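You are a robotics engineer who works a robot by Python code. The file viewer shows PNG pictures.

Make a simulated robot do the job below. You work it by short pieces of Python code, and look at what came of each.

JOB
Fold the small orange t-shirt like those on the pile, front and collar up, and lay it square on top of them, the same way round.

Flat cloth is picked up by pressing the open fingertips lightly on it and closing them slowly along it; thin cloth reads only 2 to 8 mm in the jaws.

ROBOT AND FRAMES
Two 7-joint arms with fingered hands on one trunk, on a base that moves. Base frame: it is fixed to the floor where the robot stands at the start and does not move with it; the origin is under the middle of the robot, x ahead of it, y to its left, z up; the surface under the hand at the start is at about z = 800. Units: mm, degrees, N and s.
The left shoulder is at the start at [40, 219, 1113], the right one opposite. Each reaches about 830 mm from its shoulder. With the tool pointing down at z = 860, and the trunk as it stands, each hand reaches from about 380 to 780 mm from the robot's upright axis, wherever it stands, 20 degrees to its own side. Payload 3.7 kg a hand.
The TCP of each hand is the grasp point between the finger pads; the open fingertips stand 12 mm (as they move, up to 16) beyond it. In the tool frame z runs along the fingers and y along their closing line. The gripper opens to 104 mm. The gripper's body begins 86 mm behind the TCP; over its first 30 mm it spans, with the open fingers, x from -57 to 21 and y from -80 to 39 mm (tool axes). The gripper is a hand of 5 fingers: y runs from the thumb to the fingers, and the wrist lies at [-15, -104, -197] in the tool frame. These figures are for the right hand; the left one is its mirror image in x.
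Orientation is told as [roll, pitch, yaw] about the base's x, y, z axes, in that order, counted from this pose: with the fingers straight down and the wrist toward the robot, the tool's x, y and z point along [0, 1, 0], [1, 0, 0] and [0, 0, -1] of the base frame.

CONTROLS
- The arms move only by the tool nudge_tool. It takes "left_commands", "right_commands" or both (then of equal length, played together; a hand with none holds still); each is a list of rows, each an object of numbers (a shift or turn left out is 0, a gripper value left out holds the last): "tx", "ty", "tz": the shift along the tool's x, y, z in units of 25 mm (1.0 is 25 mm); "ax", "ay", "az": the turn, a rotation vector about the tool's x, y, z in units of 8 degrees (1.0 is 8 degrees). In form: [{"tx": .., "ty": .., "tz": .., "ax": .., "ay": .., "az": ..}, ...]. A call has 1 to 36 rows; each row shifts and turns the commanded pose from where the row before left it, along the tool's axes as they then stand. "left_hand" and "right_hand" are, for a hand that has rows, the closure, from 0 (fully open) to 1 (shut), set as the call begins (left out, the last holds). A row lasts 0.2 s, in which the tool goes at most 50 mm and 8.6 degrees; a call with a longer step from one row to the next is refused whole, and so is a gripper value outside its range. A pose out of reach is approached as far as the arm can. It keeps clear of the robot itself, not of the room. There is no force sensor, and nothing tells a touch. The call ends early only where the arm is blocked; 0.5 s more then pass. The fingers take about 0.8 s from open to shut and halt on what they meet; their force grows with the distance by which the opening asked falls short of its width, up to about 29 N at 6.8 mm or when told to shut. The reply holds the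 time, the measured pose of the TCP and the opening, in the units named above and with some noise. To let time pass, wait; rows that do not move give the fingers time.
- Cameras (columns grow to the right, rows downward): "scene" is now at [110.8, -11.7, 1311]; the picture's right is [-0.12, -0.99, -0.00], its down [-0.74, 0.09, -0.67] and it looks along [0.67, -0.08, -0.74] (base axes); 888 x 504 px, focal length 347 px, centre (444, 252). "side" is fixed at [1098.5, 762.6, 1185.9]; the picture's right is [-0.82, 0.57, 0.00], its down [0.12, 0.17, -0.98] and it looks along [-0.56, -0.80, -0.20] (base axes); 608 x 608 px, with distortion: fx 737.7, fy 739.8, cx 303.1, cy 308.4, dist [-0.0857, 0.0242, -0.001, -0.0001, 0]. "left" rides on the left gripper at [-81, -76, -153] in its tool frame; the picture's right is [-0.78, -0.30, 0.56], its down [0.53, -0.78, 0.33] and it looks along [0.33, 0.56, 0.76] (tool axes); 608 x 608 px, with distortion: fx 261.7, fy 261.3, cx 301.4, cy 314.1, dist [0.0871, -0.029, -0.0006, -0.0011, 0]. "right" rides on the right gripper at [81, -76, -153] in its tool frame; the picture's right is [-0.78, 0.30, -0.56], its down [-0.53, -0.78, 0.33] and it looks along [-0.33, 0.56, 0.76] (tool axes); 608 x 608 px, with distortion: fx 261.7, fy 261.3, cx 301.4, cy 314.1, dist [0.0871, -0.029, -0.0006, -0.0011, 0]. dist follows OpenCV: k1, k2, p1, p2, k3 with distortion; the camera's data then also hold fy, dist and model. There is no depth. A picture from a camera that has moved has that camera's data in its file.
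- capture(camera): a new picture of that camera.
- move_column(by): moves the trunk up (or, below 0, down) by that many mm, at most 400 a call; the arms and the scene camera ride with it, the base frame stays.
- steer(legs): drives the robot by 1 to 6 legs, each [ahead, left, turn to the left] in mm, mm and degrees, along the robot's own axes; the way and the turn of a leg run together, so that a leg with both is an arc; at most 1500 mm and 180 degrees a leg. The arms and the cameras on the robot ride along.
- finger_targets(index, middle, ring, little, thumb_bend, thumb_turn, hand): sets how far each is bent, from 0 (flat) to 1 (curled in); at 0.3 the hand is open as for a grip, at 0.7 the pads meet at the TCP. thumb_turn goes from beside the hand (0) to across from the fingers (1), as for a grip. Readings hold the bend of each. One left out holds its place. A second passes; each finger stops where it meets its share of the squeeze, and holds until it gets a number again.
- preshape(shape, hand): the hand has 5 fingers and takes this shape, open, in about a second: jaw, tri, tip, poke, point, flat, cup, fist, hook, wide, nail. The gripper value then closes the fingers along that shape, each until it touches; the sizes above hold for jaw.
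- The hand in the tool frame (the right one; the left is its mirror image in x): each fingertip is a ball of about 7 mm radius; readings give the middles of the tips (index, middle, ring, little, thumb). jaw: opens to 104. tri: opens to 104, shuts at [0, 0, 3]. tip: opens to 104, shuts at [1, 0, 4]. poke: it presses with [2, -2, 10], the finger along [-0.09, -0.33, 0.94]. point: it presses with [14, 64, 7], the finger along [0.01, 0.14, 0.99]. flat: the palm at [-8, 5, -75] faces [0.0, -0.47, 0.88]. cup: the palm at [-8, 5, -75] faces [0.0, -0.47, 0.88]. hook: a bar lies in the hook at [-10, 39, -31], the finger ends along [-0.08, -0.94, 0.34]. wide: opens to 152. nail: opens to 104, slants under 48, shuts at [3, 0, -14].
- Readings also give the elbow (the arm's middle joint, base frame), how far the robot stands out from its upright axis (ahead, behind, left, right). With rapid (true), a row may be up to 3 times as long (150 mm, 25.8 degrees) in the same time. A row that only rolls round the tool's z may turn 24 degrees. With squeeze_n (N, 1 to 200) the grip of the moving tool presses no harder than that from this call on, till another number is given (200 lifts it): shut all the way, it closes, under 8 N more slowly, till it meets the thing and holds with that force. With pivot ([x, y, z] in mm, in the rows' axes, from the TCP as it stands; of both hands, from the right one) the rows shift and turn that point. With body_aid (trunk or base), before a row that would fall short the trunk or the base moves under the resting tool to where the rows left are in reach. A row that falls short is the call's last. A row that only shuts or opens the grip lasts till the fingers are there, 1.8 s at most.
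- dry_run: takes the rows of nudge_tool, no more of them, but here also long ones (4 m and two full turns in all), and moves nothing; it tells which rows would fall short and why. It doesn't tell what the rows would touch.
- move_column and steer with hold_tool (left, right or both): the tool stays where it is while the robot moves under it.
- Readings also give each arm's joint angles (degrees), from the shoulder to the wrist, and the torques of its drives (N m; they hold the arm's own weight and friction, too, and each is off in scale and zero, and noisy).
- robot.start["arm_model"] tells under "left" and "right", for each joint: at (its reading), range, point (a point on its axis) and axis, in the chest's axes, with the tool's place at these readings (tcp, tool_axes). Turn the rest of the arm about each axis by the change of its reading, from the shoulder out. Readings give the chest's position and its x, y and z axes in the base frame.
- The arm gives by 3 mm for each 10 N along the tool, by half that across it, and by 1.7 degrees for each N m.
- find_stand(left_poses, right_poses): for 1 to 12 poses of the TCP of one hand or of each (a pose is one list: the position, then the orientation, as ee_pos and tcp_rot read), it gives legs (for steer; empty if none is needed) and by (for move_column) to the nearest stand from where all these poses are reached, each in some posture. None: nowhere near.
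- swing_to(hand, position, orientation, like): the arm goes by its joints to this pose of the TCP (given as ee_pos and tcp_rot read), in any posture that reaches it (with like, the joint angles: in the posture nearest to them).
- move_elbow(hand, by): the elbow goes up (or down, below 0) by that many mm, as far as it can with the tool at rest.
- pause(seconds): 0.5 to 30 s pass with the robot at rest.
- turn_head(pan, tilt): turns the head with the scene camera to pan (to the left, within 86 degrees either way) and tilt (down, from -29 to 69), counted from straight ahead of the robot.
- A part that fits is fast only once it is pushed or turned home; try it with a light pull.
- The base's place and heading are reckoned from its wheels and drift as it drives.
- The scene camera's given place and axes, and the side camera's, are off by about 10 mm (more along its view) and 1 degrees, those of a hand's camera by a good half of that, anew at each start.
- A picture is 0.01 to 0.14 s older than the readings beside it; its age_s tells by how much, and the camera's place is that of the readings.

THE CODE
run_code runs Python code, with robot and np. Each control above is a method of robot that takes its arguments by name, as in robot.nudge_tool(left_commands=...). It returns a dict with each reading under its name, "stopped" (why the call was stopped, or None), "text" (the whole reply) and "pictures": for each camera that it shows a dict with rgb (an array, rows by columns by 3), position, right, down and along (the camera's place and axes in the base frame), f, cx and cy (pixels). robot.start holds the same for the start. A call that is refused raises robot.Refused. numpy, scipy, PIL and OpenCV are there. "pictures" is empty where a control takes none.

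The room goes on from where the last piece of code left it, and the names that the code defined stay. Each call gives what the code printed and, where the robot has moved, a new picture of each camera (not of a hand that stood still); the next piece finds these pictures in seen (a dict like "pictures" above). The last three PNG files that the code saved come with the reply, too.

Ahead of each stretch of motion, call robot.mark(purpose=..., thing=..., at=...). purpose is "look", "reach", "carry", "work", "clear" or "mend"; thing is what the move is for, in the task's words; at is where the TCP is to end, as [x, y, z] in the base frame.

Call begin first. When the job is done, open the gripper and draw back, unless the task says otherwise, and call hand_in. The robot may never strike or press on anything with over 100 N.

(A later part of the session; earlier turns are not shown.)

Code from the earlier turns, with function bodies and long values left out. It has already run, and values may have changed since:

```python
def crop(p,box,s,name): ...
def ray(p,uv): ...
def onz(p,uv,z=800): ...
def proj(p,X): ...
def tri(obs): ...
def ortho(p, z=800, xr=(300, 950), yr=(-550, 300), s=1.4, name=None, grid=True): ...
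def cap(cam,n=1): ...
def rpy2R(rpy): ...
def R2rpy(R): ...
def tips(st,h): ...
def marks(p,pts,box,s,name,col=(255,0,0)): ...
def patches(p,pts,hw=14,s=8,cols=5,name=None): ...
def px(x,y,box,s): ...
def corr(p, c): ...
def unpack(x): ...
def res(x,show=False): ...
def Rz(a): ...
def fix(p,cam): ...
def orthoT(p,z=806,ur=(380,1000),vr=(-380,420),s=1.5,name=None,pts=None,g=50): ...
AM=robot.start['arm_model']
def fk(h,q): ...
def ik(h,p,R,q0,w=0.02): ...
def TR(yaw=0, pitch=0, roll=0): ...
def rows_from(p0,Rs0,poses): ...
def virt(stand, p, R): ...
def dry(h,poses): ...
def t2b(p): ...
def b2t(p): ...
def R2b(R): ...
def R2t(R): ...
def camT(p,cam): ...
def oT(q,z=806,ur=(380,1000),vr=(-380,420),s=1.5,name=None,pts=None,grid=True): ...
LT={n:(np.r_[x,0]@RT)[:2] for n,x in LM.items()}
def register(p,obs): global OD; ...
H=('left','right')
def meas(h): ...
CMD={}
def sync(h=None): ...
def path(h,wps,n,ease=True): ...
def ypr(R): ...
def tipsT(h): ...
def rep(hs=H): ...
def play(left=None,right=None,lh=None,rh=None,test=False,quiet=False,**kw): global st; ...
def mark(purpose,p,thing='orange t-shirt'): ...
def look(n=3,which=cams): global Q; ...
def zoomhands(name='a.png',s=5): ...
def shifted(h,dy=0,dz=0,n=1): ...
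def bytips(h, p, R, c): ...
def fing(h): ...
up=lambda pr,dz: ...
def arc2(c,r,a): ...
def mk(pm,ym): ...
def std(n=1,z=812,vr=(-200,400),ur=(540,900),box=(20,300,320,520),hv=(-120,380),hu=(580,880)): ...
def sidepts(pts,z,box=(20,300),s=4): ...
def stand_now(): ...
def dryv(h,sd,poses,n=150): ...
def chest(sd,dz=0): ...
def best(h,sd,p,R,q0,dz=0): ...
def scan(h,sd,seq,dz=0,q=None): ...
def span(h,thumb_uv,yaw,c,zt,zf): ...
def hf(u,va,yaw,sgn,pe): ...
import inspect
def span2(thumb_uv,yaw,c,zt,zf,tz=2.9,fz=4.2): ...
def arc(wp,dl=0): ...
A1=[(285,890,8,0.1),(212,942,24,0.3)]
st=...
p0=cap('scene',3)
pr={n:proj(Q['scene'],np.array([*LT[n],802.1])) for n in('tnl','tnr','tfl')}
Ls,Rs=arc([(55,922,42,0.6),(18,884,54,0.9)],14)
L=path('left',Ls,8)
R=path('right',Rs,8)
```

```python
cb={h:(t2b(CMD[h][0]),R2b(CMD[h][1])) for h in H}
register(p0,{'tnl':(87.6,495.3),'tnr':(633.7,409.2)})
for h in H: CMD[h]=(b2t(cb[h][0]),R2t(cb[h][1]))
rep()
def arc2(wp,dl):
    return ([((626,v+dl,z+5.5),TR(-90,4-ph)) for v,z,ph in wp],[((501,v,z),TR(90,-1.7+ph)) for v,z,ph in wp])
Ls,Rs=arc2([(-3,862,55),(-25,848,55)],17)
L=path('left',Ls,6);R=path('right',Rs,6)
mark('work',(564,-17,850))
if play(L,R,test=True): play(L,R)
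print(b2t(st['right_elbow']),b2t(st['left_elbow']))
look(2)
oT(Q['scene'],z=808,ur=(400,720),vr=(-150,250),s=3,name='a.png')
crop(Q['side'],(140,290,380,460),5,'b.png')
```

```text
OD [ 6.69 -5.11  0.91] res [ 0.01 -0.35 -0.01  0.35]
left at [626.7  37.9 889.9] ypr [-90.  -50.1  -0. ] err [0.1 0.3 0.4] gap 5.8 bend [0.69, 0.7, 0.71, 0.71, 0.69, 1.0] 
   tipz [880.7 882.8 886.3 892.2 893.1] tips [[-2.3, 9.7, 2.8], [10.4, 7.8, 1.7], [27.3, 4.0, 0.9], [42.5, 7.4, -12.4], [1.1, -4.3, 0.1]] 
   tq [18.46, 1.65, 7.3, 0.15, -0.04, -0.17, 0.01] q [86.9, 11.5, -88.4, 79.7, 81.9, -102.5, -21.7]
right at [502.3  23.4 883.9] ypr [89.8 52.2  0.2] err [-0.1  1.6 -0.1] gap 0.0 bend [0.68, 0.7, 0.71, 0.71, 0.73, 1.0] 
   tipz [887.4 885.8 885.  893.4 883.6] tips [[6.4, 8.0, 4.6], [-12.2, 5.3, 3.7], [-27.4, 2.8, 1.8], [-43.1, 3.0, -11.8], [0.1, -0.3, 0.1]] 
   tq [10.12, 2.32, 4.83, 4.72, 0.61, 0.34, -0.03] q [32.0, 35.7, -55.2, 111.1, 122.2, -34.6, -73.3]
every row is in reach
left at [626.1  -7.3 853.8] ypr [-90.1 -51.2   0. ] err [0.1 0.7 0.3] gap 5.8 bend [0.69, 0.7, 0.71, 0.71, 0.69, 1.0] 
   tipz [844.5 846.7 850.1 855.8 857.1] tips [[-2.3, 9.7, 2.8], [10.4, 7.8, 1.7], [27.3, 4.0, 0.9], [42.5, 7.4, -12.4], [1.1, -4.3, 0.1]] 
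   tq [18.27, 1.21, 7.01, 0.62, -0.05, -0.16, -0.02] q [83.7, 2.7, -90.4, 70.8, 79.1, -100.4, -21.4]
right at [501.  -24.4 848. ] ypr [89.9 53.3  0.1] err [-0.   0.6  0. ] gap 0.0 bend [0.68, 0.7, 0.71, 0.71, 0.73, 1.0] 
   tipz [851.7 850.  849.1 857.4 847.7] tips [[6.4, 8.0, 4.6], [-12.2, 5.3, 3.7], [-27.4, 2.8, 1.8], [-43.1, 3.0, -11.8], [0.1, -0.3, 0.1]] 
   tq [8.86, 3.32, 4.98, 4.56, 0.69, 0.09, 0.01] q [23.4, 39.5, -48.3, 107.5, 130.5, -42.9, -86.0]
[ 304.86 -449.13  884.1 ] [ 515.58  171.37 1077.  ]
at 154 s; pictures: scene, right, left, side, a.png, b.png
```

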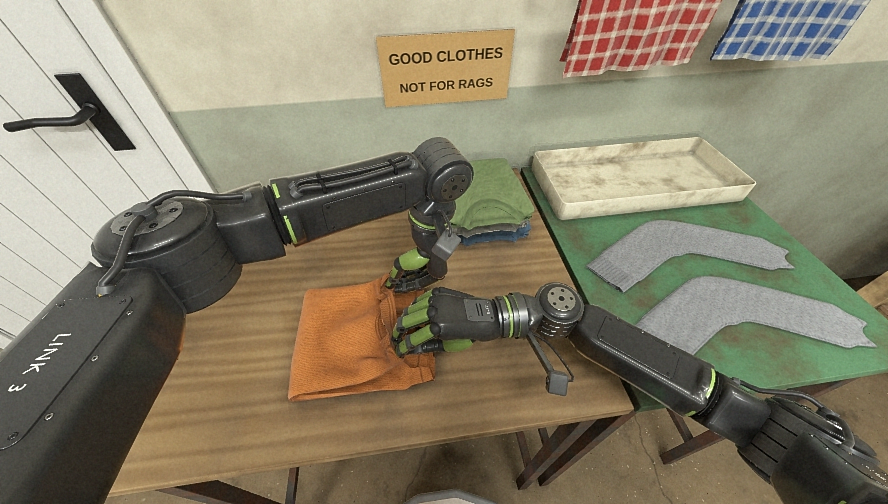

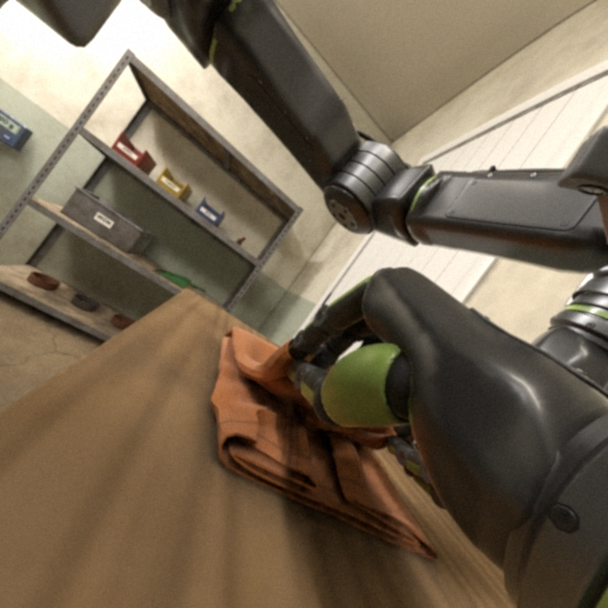

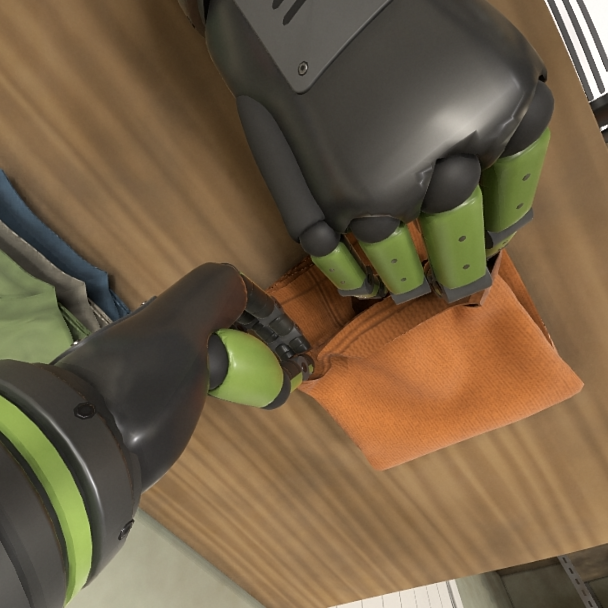

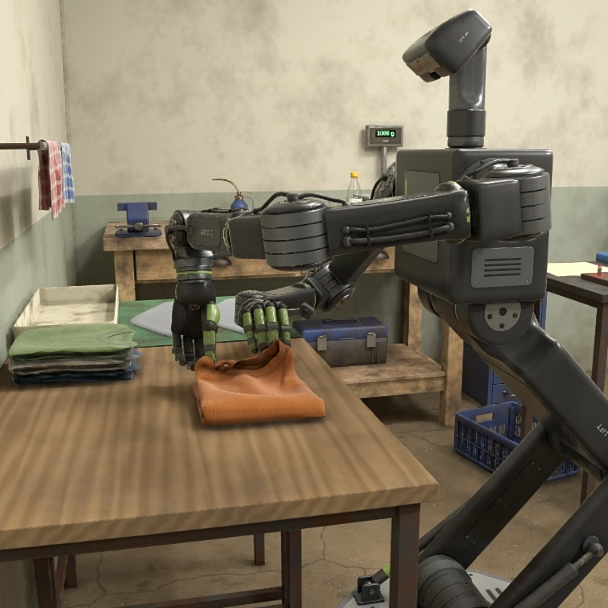

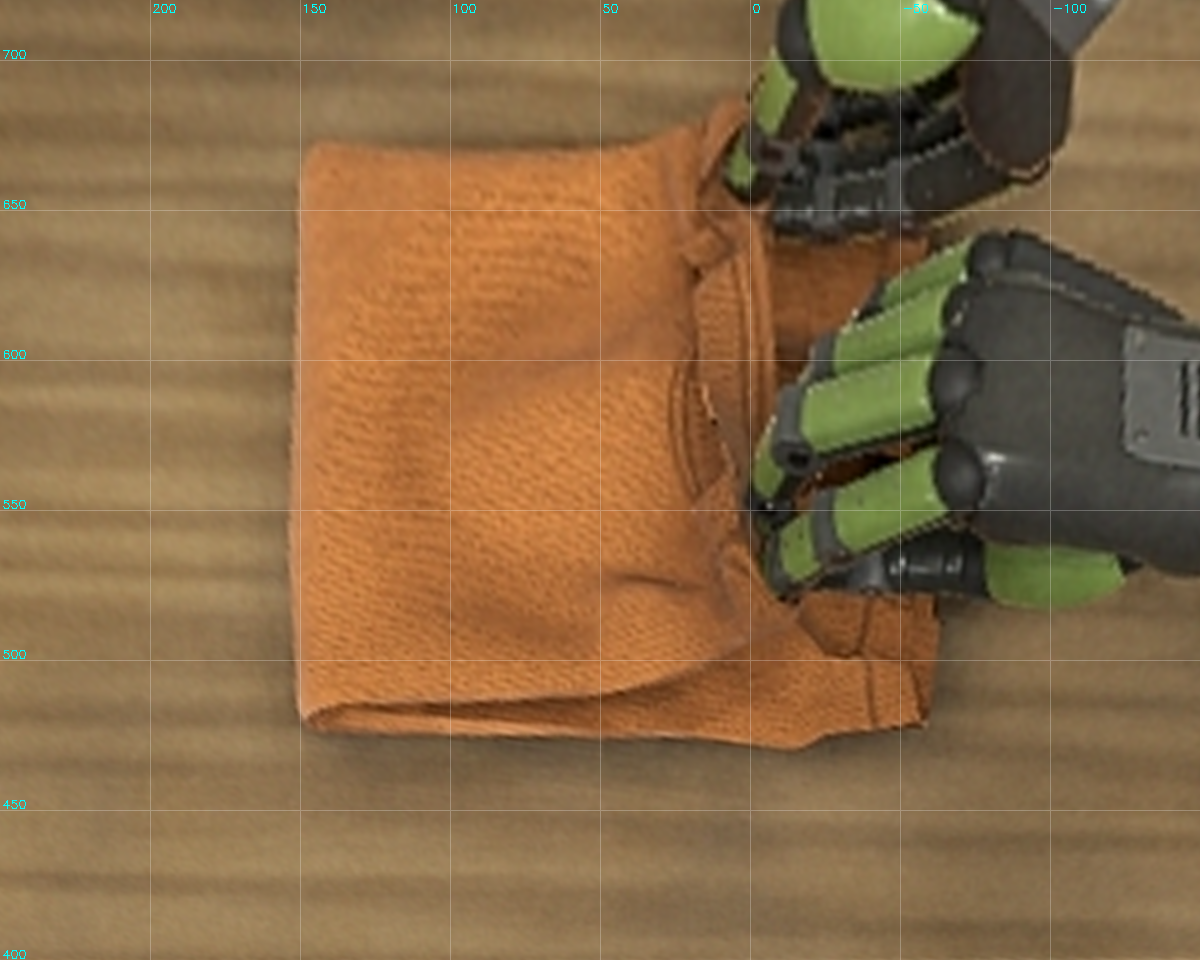

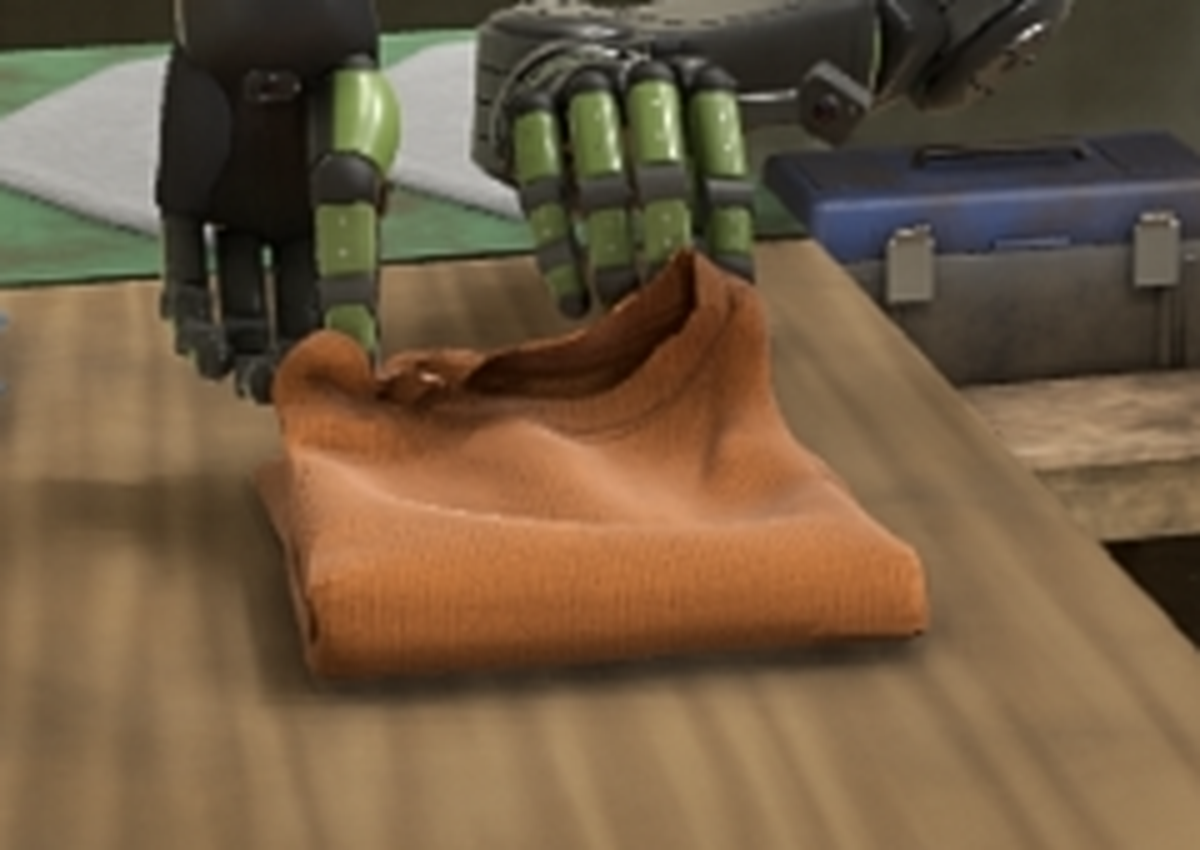

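```python
Ls,Rs=arc2([(-31,845,55)],17)
Ls=[(np.array(Ls[0][0])+[-2,0,0],Ls[0][1])];Rs=[(np.array(Rs[0][0])+[-3,0,0],Rs[0][1])]
play(path('left',Ls,2),path('right',Rs,2),quiet=True)
mark('clear',(562,-95,880))
def rel(h):
    p,R=CMD[h]; out=[]
    for dv,dz,dp in[(-2,1,0),(-10,4,0),(-28,9,2),(-48,18,5),(-64,28,8),(-72,34,10)]:
        y,pt,_=ypr(R); out.append((p+[0,dv,dz],TR(y,pt+(dp if h=='left' else -dp))))
    return out
L,R=rel('left'),rel('right')
if play(L,R,test=True): play(L,R,lh=0.45,rh=0.45)
look(2)
oT(Q['scene'],z=812,ur=(400,720),vr=(-150,250),s=3,name='a.png')
crop(Q['side'],(140,290,380,460),5,'b.png')
```

```text
every row is in reach
left at [624.4 -85.6 884.1] ypr [-90.1 -41.2   0. ] err [ 0.4  0.4 -0.4] gap 57.8 bend [0.48, 0.48, 0.48, 0.48, 0.48, 1.0] 
   tipz [857.1 858.2 859.8 868.1 905.7] tips [[-6.0, 36.6, 3.8], [10.7, 35.4, 3.4], [28.4, 35.8, 0.9], [43.3, 38.0, -12.0], [0.3, -37.0, 3.7]] 
   tq [18.1, 0.6, 7.0, 0.16, 0.0, -0.08, 0.0] q [86.4, -4.7, -86.4, 63.7, 83.5, -95.7, -21.3]
right at [ 498.  -102.6  879.1] ypr [89.9 43.5 -0.1] err [-0.   0.4  0.1] gap 56.4 bend [0.48, 0.48, 0.48, 0.48, 0.48, 1.0] 
   tipz [900.9 899.8 904.  914.3 851.6] tips [[6.4, 35.2, 3.4], [-10.1, 34.9, 4.6], [-28.1, 36.6, 0.5], [-43.2, 38.4, -12.0], [0.8, -37.0, 2.8]] 
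   tq [8.1, 5.89, 5.62, 3.09, 0.79, 0.2, 0.0] q [28.1, 55.0, -45.9, 115.6, 131.1, -45.5, -76.7]
at 156 s; pictures: scene, right, left, side, a.png, b.png
```

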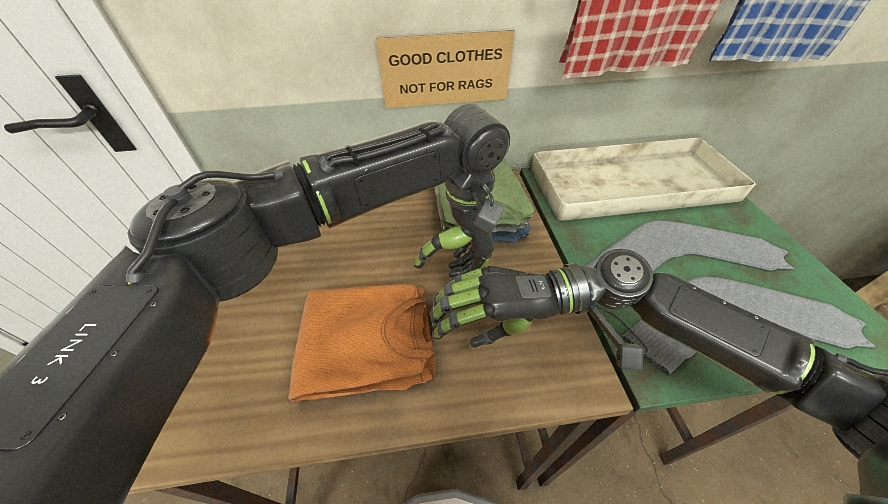

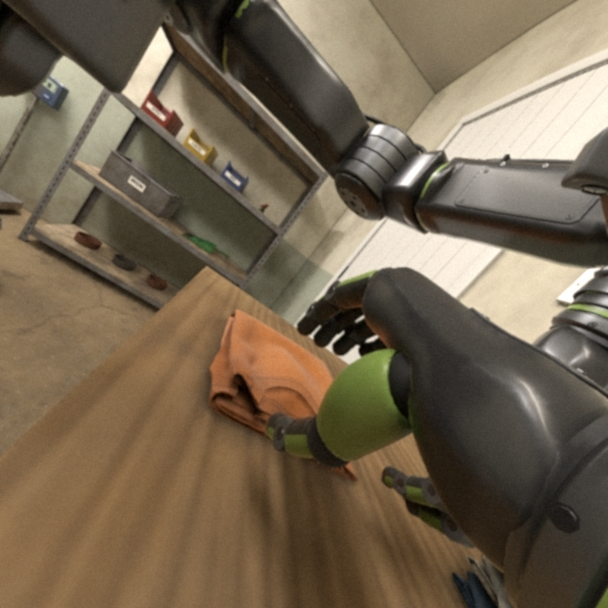

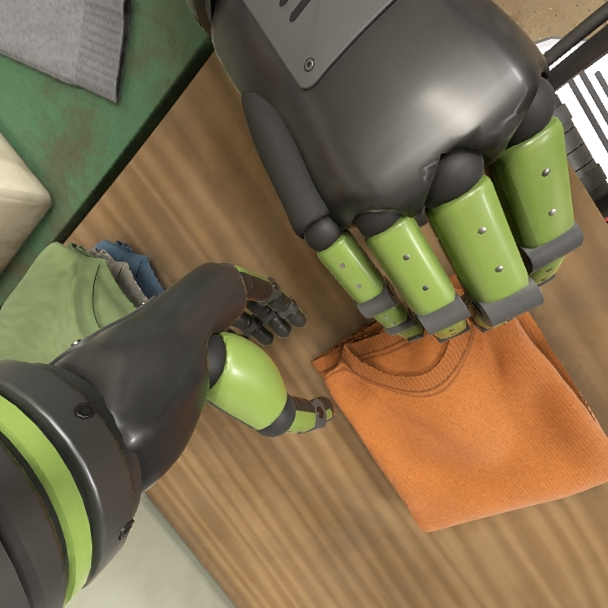

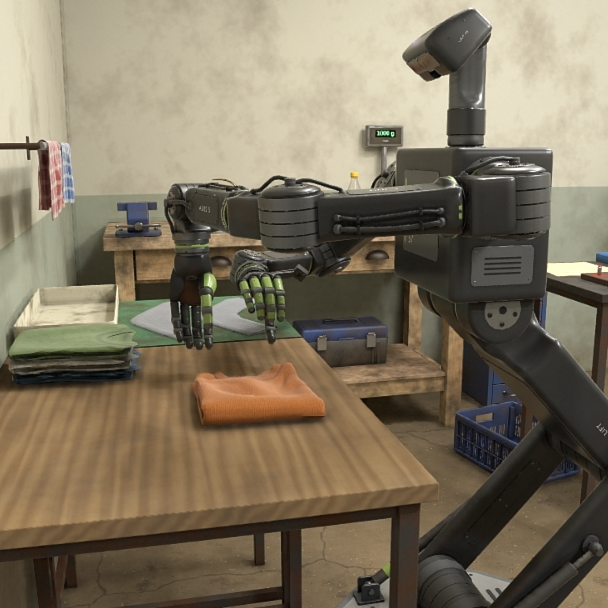

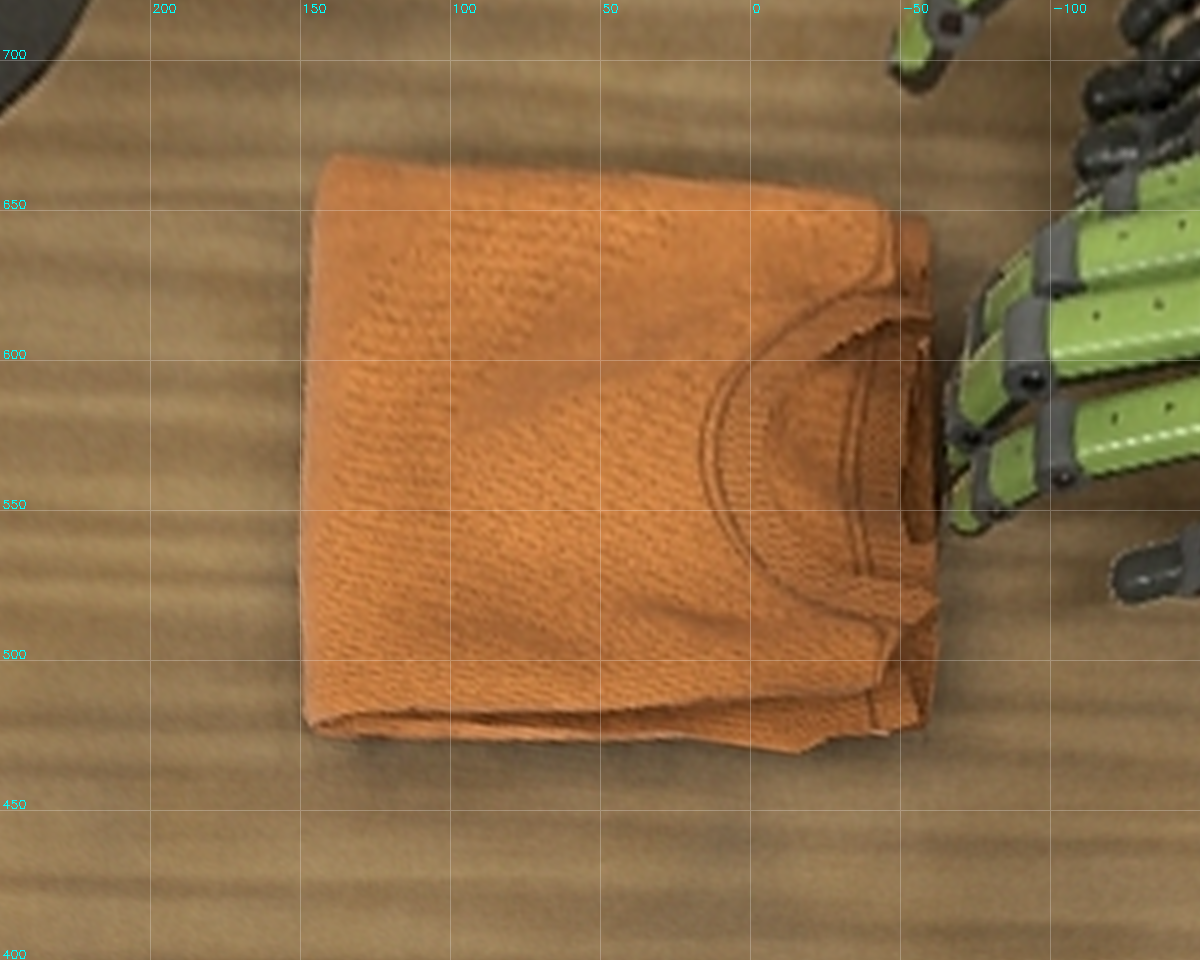

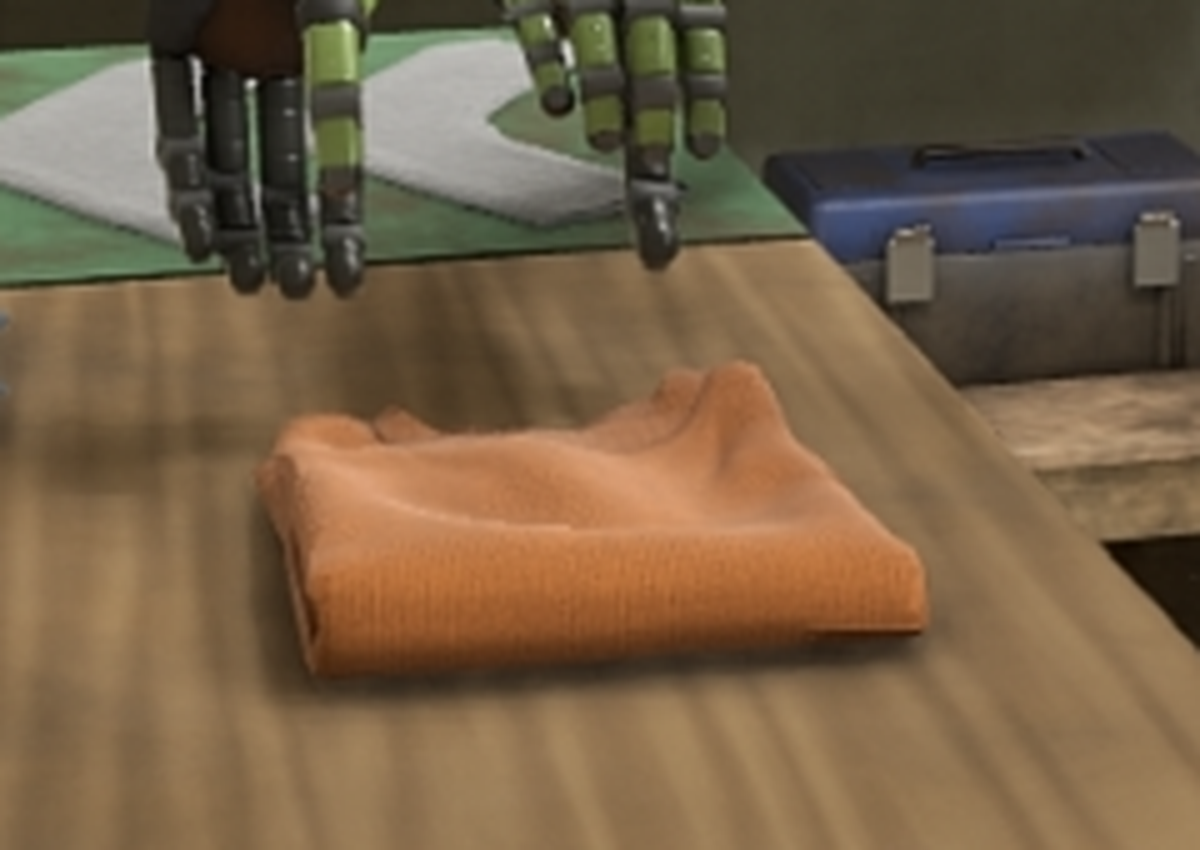

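```python
look(4)
crop(Q['right'],(190,290,380,500),6,'a.png')
crop(Q['left'],(290,290,608,550),4,'b.png')
crop(Q['side'],(0,300,340,440),4,'c.png')
```

```text
at 156 s; pictures: a.png, b.png, c.png
```

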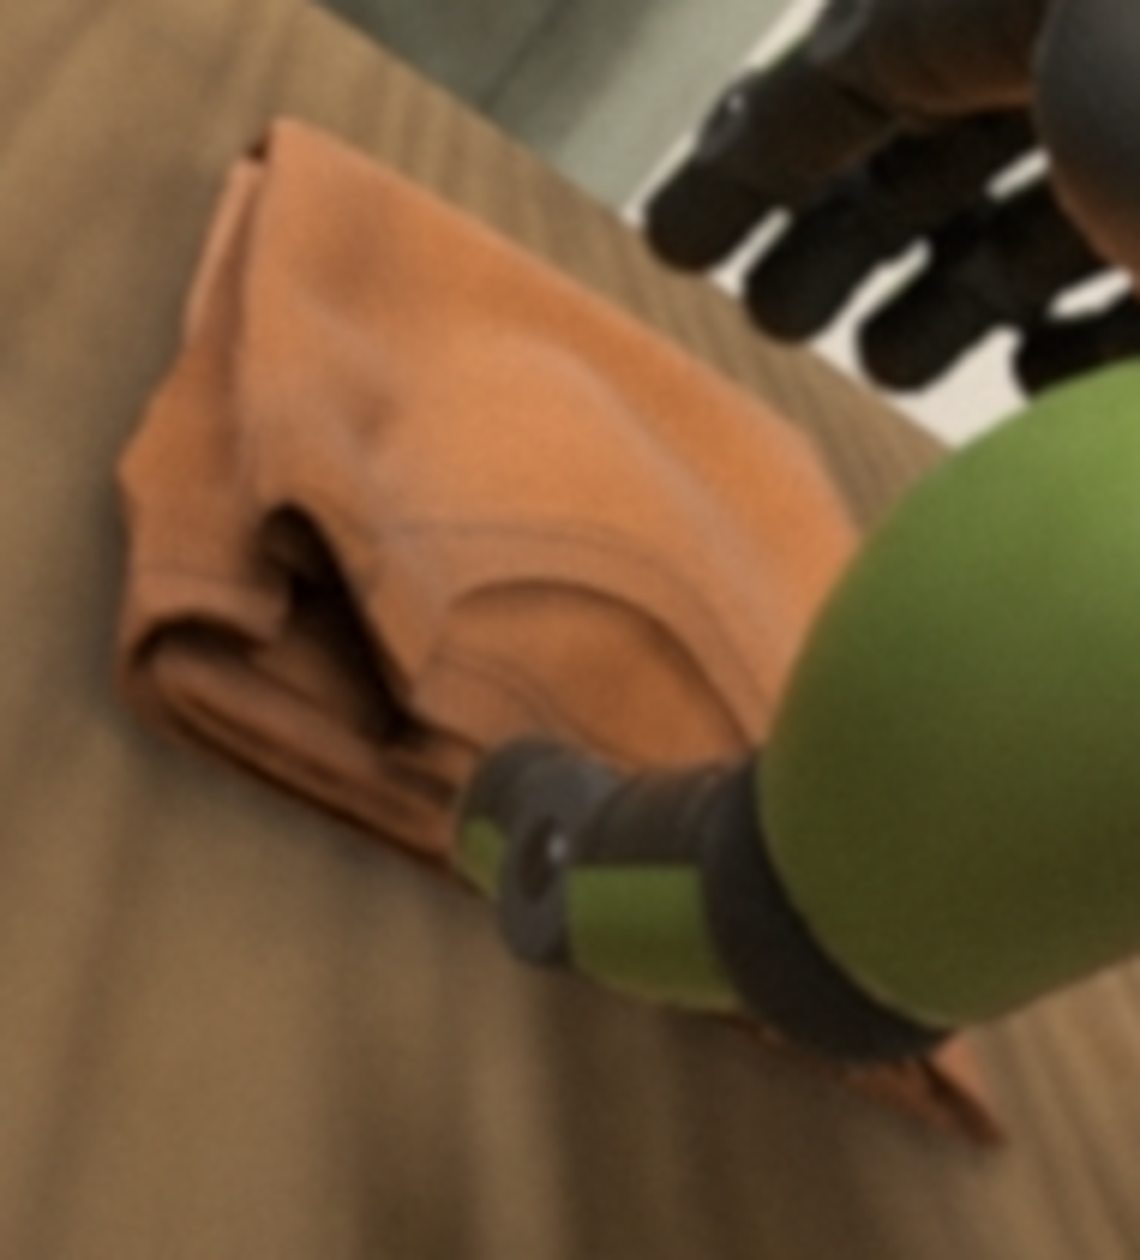

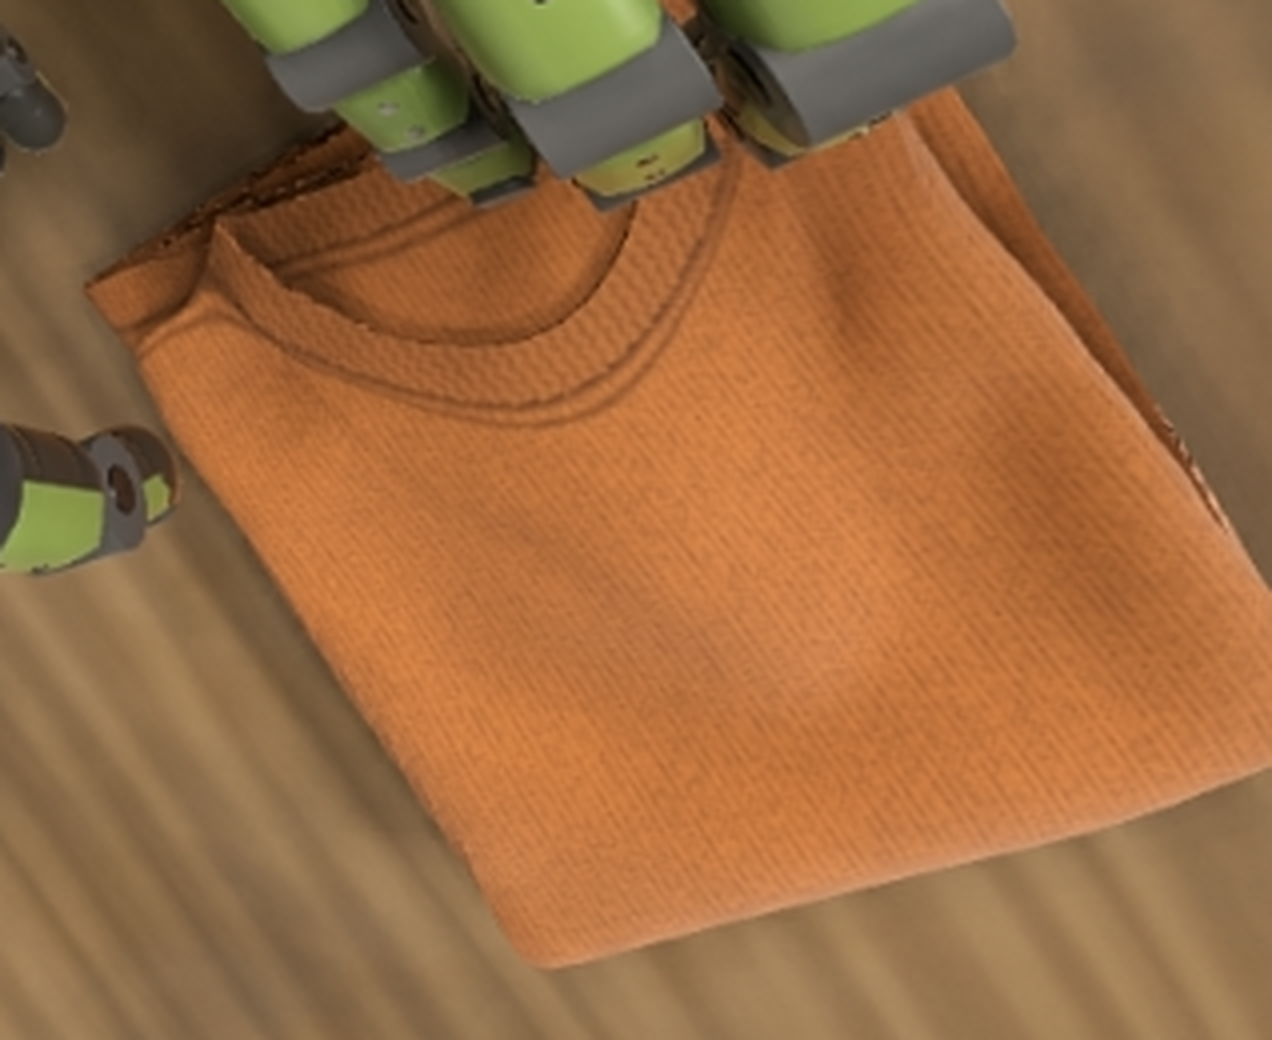

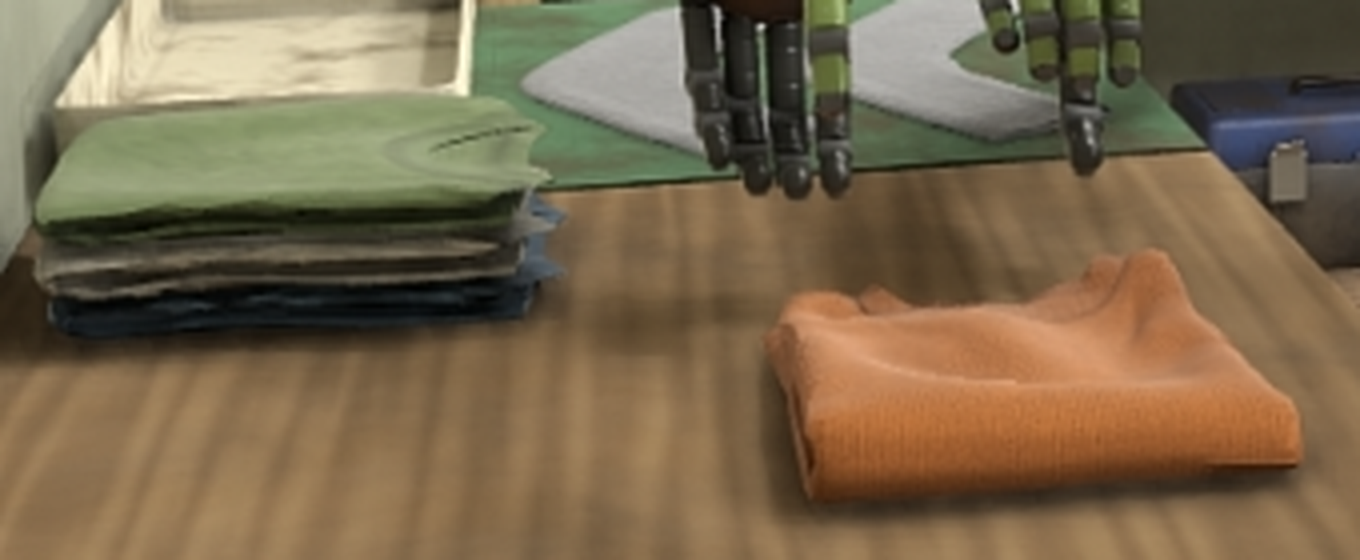

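```python
print(AM['right']['range'])
def P(*a): return np.array(a,float)
for su in (0,-40):
    sd=(su,-38,-1)
    print('--- stand',sd)
    seqR=[(P(553,70,870),TR(90)),(P(553,70,818),TR(90)),(P(515,42,818),TR(45)),(P(474,10,818),TR(0)),(P(474,10,870),TR(0,10)),(P(380,-50,880),TR(25,40)),(P(330,-95,815),TR(35,62)),(P(380,-62,806),TR(35,62)),(P(520,-62,1080),TR(35,50))]
    scan('right',sd,seqR)
    seqL=[(P(400,100,900),TR(-50,20)),(P(330,95,815),TR(-35,62)),(P(380,62,811),TR(-35,62)),(P(520,62,1085),TR(-35,50))]
    scan('left',sd,seqL)
```

```text
[[-66.0, 170.0], [-23.0, 147.0], [-147.0, 147.0], [2.0, 144.0], [-164.0, 164.0], [-115.0, 115.0], [-172.0, 172.0]]
--- stand (0, -38, -1)
[553.  70. 870.] [90. -0.  0.] q [ 84.  -2. -87.  44. 111. -63. -52.] margin 21 err 0.0 elbow [ 349. -229. 1080.] w [ 568.  -34. 1067.]
[553.  70. 818.] [90. -0.  0.] q [ 79.  -4. -90.  40. 113. -59. -57.] margin 19 err 0.0 elbow [ 345. -220. 1055.] w [ 568.  -34. 1015.]
[515.  42. 818.] [45. -0.  0.] q [ 75.  13. -88.  84.  57. -55.  32.] margin 36 err 0.0 elbow [ 337. -312. 1032.] w [ 452.  -42. 1015.]
[474.  10. 818.] [ 0. -0.  0.] q [ 70.  10. -86.  98.  34. -90.  85.] margin 25 err 0.0 elbow [ 331. -296. 1007.] w [ 370.   -5. 1015.]
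[474.  10. 870.] [ 0. 10.  0.] q [ 84.  10. -97. 106.  36. -90.  99.] margin 25 err 0.0 elbow [ 348. -296. 1080.] w [ 337.   -5. 1046.]
[380. -50. 880.] [25. 40.  0.] q [  79.   31. -121.  140.  -23.  -87.  105.] margin 4 err 0.0 elbow [ 306. -410. 1051.] w [ 199. -151.  964.]
[330. -95. 815.] [35. 62.  0.] q [  49.   49. -122.  124.  -85.  -72.  121.] margin 20 err 0.0 elbow [ 191. -488.  960.] w [ 156. -235.  815.]
[380. -62. 806.] [35. 62.  0.] q [  52.   41. -118.  117.  -78.  -69.  123.] margin 27 err 0.0 elbow [ 221. -457.  951.] w [ 206. -202.  806.]
[ 520.  -62. 1080.] [35. 50.  0.] q [ 115.   43. -116.  124.   -5.  -41.  112.] margin 20 err 0.0 elbow [ 255. -465. 1207.] w [ 350. -199. 1127.]
[400. 100. 900.] [-50.  20.   0.] q [ 62.  74. -74. 134.  61. -31.  19.] margin 10 err 0.0 elbow [ 142.  480. 1069.] w [ 305.  236. 1050.]
[330.  95. 815.] [-35.  62.  -0.] q [ 11.  68. -79. 124.  74.  54. -42.] margin 20 err 0.0 elbow [ 78. 467. 978.] w [156. 235. 815.]
[380.  62. 811.] [-35.  62.  -0.] q [ 17.  59. -76. 119.  81.  47. -45.] margin 25 err 0.0 elbow [103. 443. 944.] w [206. 202. 811.]
[ 520.   62. 1085.] [-35.  50.   0.] q [ 134.   54. -138.  127.  160.   31.  -50.] margin 4 err 0.0 elbow [ 199.  428. 1238.] w [ 350.  199. 1132.]
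--- stand (-40, -38, -1)
[553.  70. 870.] [90. -0.  0.] q [ 85. -18. -82.   8. 114. -71. -71.] margin 5 err 4.0 elbow [ 290. -144. 1089.] w [ 562.  -36. 1067.]
[553.  70. 818.] [90. -0.  0.] q [ 80. -18. -85.   8. 117. -66. -75.] margin 5 err 8.1 elbow [ 287. -144. 1062.] w [ 556.  -38. 1016.]
[515.  42. 818.] [45. -0.  0.] q [ 81.   9. -94.  73.  68. -47.  26.] margin 32 err 0.0 elbow [ 306. -293. 1060.] w [ 452.  -42. 1015.]
[474.  10. 818.] [ 0. -0.  0.] q [ 78.   8. -94.  89.  41. -80.  86.] margin 31 err 0.0 elbow [ 304. -289. 1048.] w [ 370.   -5. 1015.]
[474.  10. 870.] [ 0. 10.  0.] q [ 82.  10. -94.  98.  35. -86.  92.] margin 29 err 0.0 elbow [ 307. -296. 1069.] w [ 337.   -5. 1046.]
[380. -50. 880.] [25. 40.  0.] q [  74.   36. -111.  134.  -20.  -76.   99.] margin 10 err 0.0 elbow [ 246. -433. 1031.] w [ 199. -151.  964.]
[330. -95. 815.] [35. 62.  0.] q [  55.   47. -122.  120.  -81.  -70.  126.] margin 24 err 0.0 elbow [ 170. -482.  973.] w [ 156. -235.  815.]
[380. -62. 806.] [35. 62.  0.] q [  57.   40. -118.  112.  -75.  -67.  128.] margin 29 err 0.0 elbow [ 199. -449.  965.] w [ 206. -202.  806.]
[ 520.  -62. 1080.] [35. 50.  0.] q [ 118.   39. -122.  115.  -10.  -36.  122.] margin 25 err 0.0 elbow [ 224. -446. 1225.] w [ 350. -199. 1127.]
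[400. 100. 900.] [-50.  20.   0.] q [ 62.  69. -71. 126.  68. -33.  11.] margin 18 err 0.0 elbow [ 125.  468. 1056.] w [ 305.  236. 1050.]
[330.  95. 815.] [-35.  62.  -0.] q [ 13.  65. -73. 120.  76.  48. -38.] margin 24 err 0.0 elbow [ 46. 460. 968.] w [156. 235. 815.]
[380.  62. 811.] [-35.  62.  -0.] q [ 19.  56. -71. 114.  82.  41. -41.] margin 30 err 0.0 elbow [ 74. 434. 934.] w [206. 202. 811.]
[ 520.   62. 1085.] [-35.  50.   0.] q [ 129.   51. -136.  118.  155.   28.  -45.] margin 9 err 0.0 elbow [ 179.  414. 1236.] w [ 350.  199. 1132.]
at 156 s; pictures: none, as the robot has not moved
```

```python
mark('reach',(553,72,835))
st=robot.steer(legs=[[-169,0,0]]); print(st['stopped'],stand_now()); sync()
Lw=[(P(450,35,920),TR(-85,-10)),(P(385,150,900),TR(-60,25)),(P(290,140,835),TR(-35,60))]
Rw=[(P(450,-30,895),TR(90,20)),(P(540,60,865),TR(90,3)),(P(553,72,842),TR(90,0))]
L=path('left',Lw,19); R=[CMD['right']]*6+path('right',Rw,13)
if play(L,R,test=True): play(L,R,lh=0.4,rh=0.0)
look(3)
p0=cap('scene',3)
pr={n:proj(Q['scene'],np.array([*LT[n],802.1])) for n in('tnl','tnr','tfl')}
print(pr)
patches(p0,{n:tuple(np.ravel(v)[:2]) for n,v in pr.items()},cols=3,name='c.png')
oT(Q['right'],z=822,ur=(440,700),vr=(-100,200),s=3.5,name='a.png',pts=tipsT('right'))
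crop(Q['side'],(140,290,380,460),5,'b.png')
```

```text
None (np.float64(-15.66976877715759), np.float64(-36.327711861678964), np.float64(-0.8076335059805617))
every row is in reach
left at [289.6 140.3 835. ] ypr [-35.2  60.1   0. ] err [-0.4  0.3  0. ] gap 62.6 bend [0.46, 0.46, 0.46, 0.46, 0.46, 0.99] 
   tipz [865.7 864.9 867.3 875.5 800. ] tips [[-5.9, 37.5, 3.7], [10.8, 37.1, 4.5], [27.3, 37.6, 0.5], [41.5, 40.0, -11.6], [-0.3, -38.5, 3.2]] 
   tq [-1.39, 3.08, 2.74, 6.33, 0.72, -0.19, 0.02] q [-45.0, 12.2, 15.6, 129.1, 124.9, -39.8, -104.2]
right at [553.3  73.3 841.4] ypr [90.2  0.1  0.2] err [ 0.3  1.3 -0.6] gap 97.6 bend [0.3, 0.3, 0.3, 0.31, 0.35, 0.97] 
   tipz [839.  837.6 840.7 860.4 840.1] tips [[5.4, 59.0, 2.5], [-10.6, 59.2, 3.9], [-28.2, 60.6, 0.7], [-43.1, 56.7, -19.1], [0.2, -58.7, 1.2]] 
   tq [18.01, -0.51, 4.56, 1.09, 0.54, 0.29, -0.05] q [79.3, -6.5, -80.2, 34.7, 105.8, -65.2, -57.9]
{'tnl': array([[150.01, 361.13]]), 'tnr': array([[584.58, 305.29]]), 'tfl': array([[241.77, 155.57]])}
at 174 s; pictures: scene, right, left, side, c.png, a.png, b.png
```

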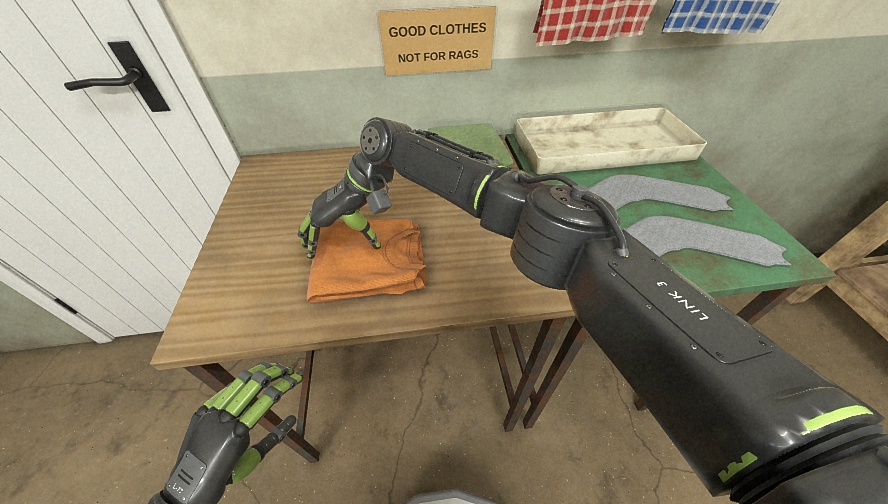

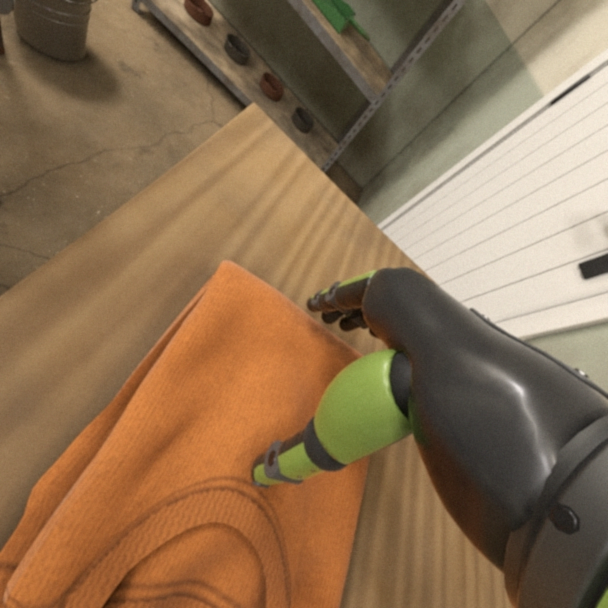

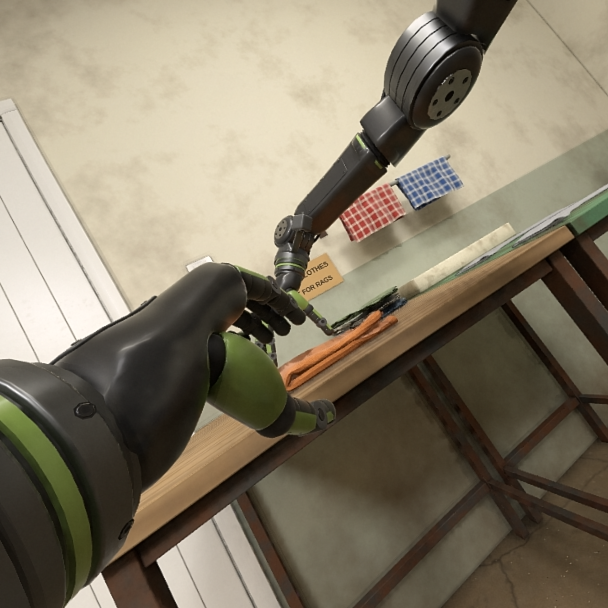

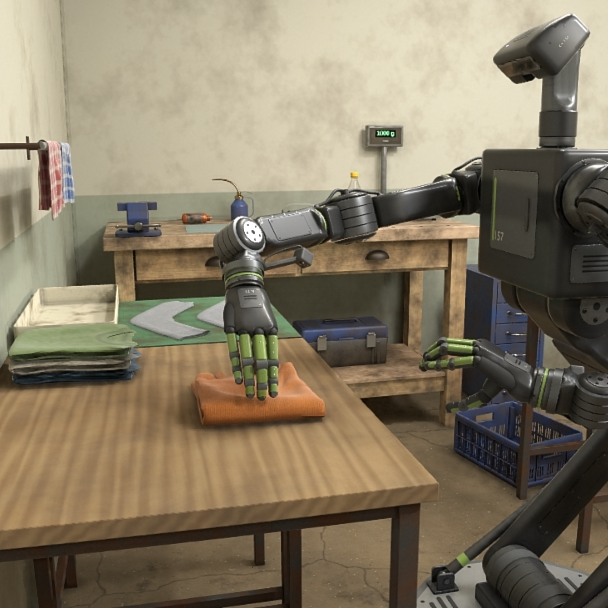

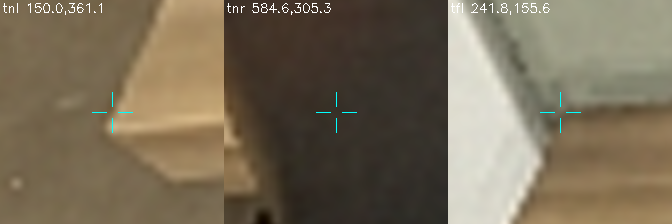

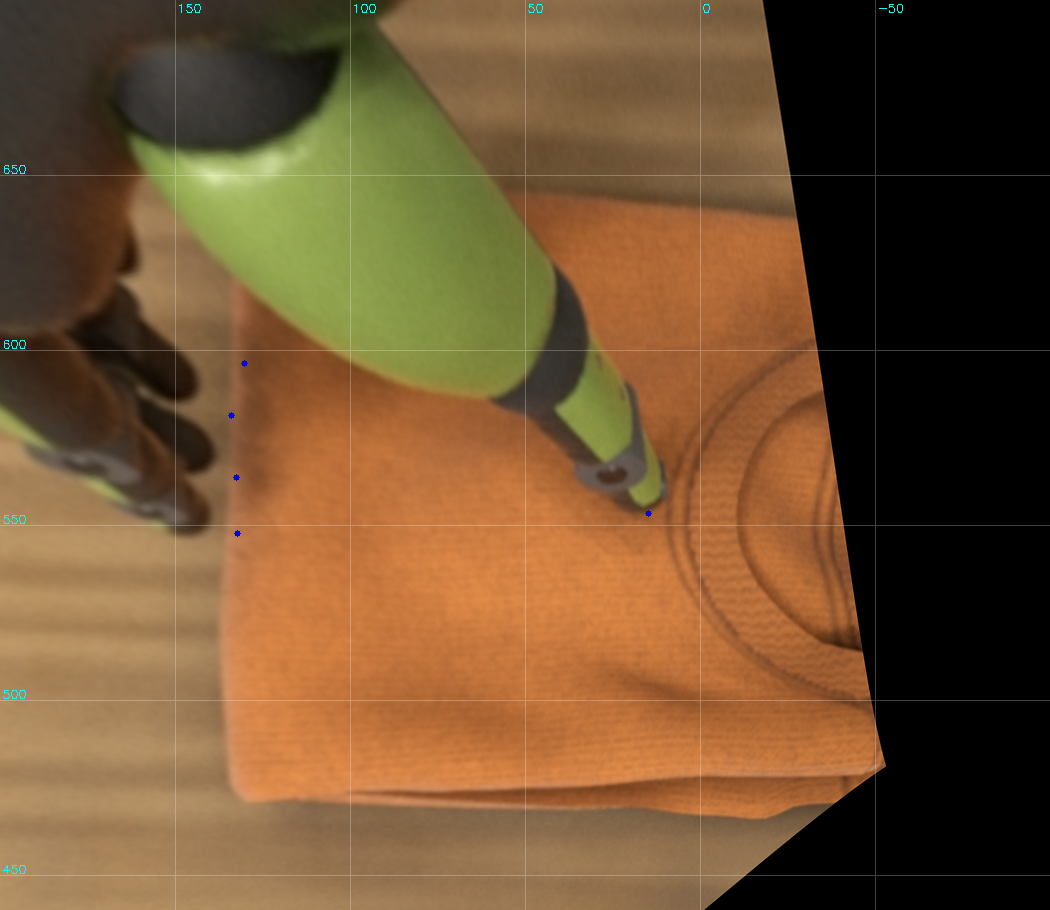

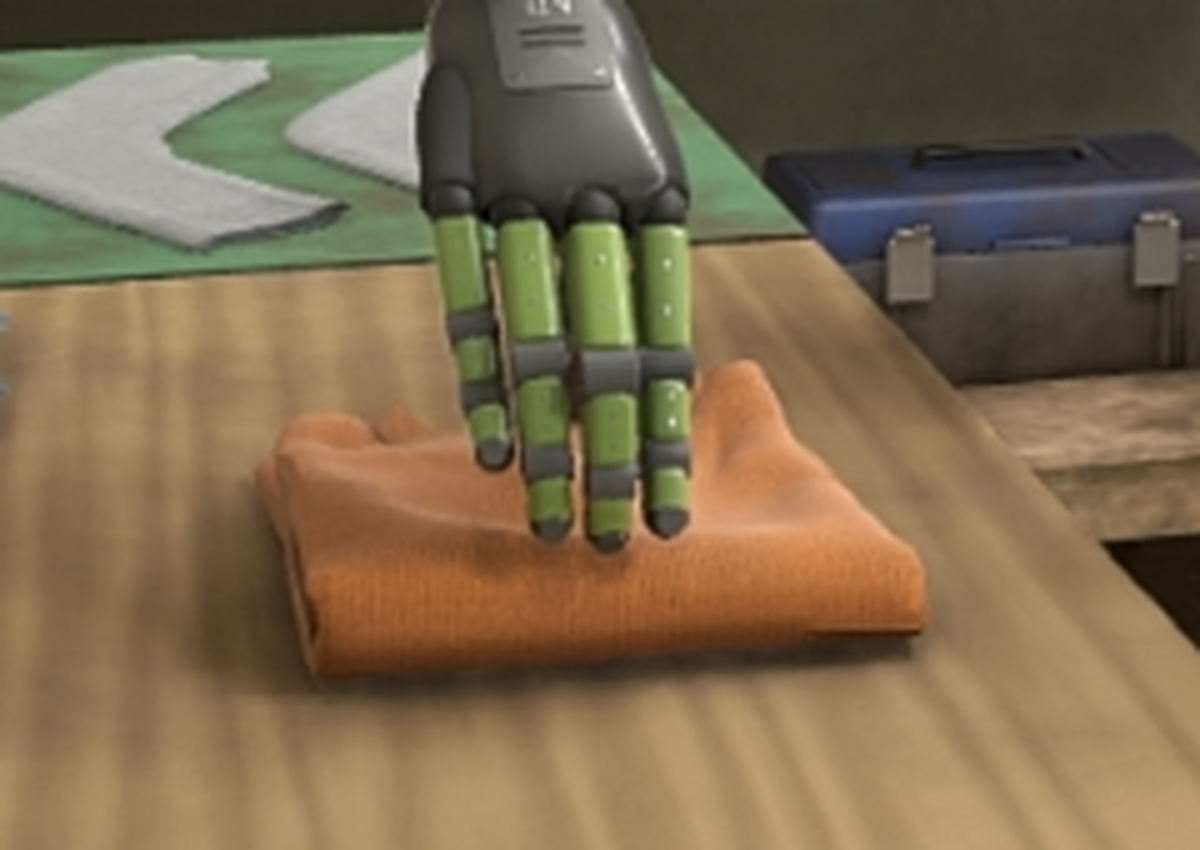

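```python
mark('work',(551,65,811))
R=path('right',[(P(551,65,826),TR(90)),(P(551,65,811),TR(90))],6)
play(None,R)
look(2)
crop(Q['side'],(140,290,380,460),5,'b.png')
crop(Q['left'],(250,280,420,420),6,'c.png')
```

```text
right at [551.1  66.  812. ] ypr [90.2  0.1  0.1] err [0.1 1.  1. ] gap 97.6 bend [0.3, 0.3, 0.3, 0.31, 0.35, 0.97] 
   tipz [809.6 808.2 811.4 831.1 810.7] tips [[5.4, 59.0, 2.5], [-10.6, 59.2, 3.9], [-28.2, 60.6, 0.7], [-43.1, 56.7, -19.1], [0.2, -58.7, 1.2]] 
   tq [16.64, 0.11, 3.22, 1.7, 0.25, 0.29, -0.08] q [76.2, -5.8, -80.0, 34.5, 104.6, -63.5, -60.0]
at 182 s; pictures: scene, right, side, b.png, c.png
```

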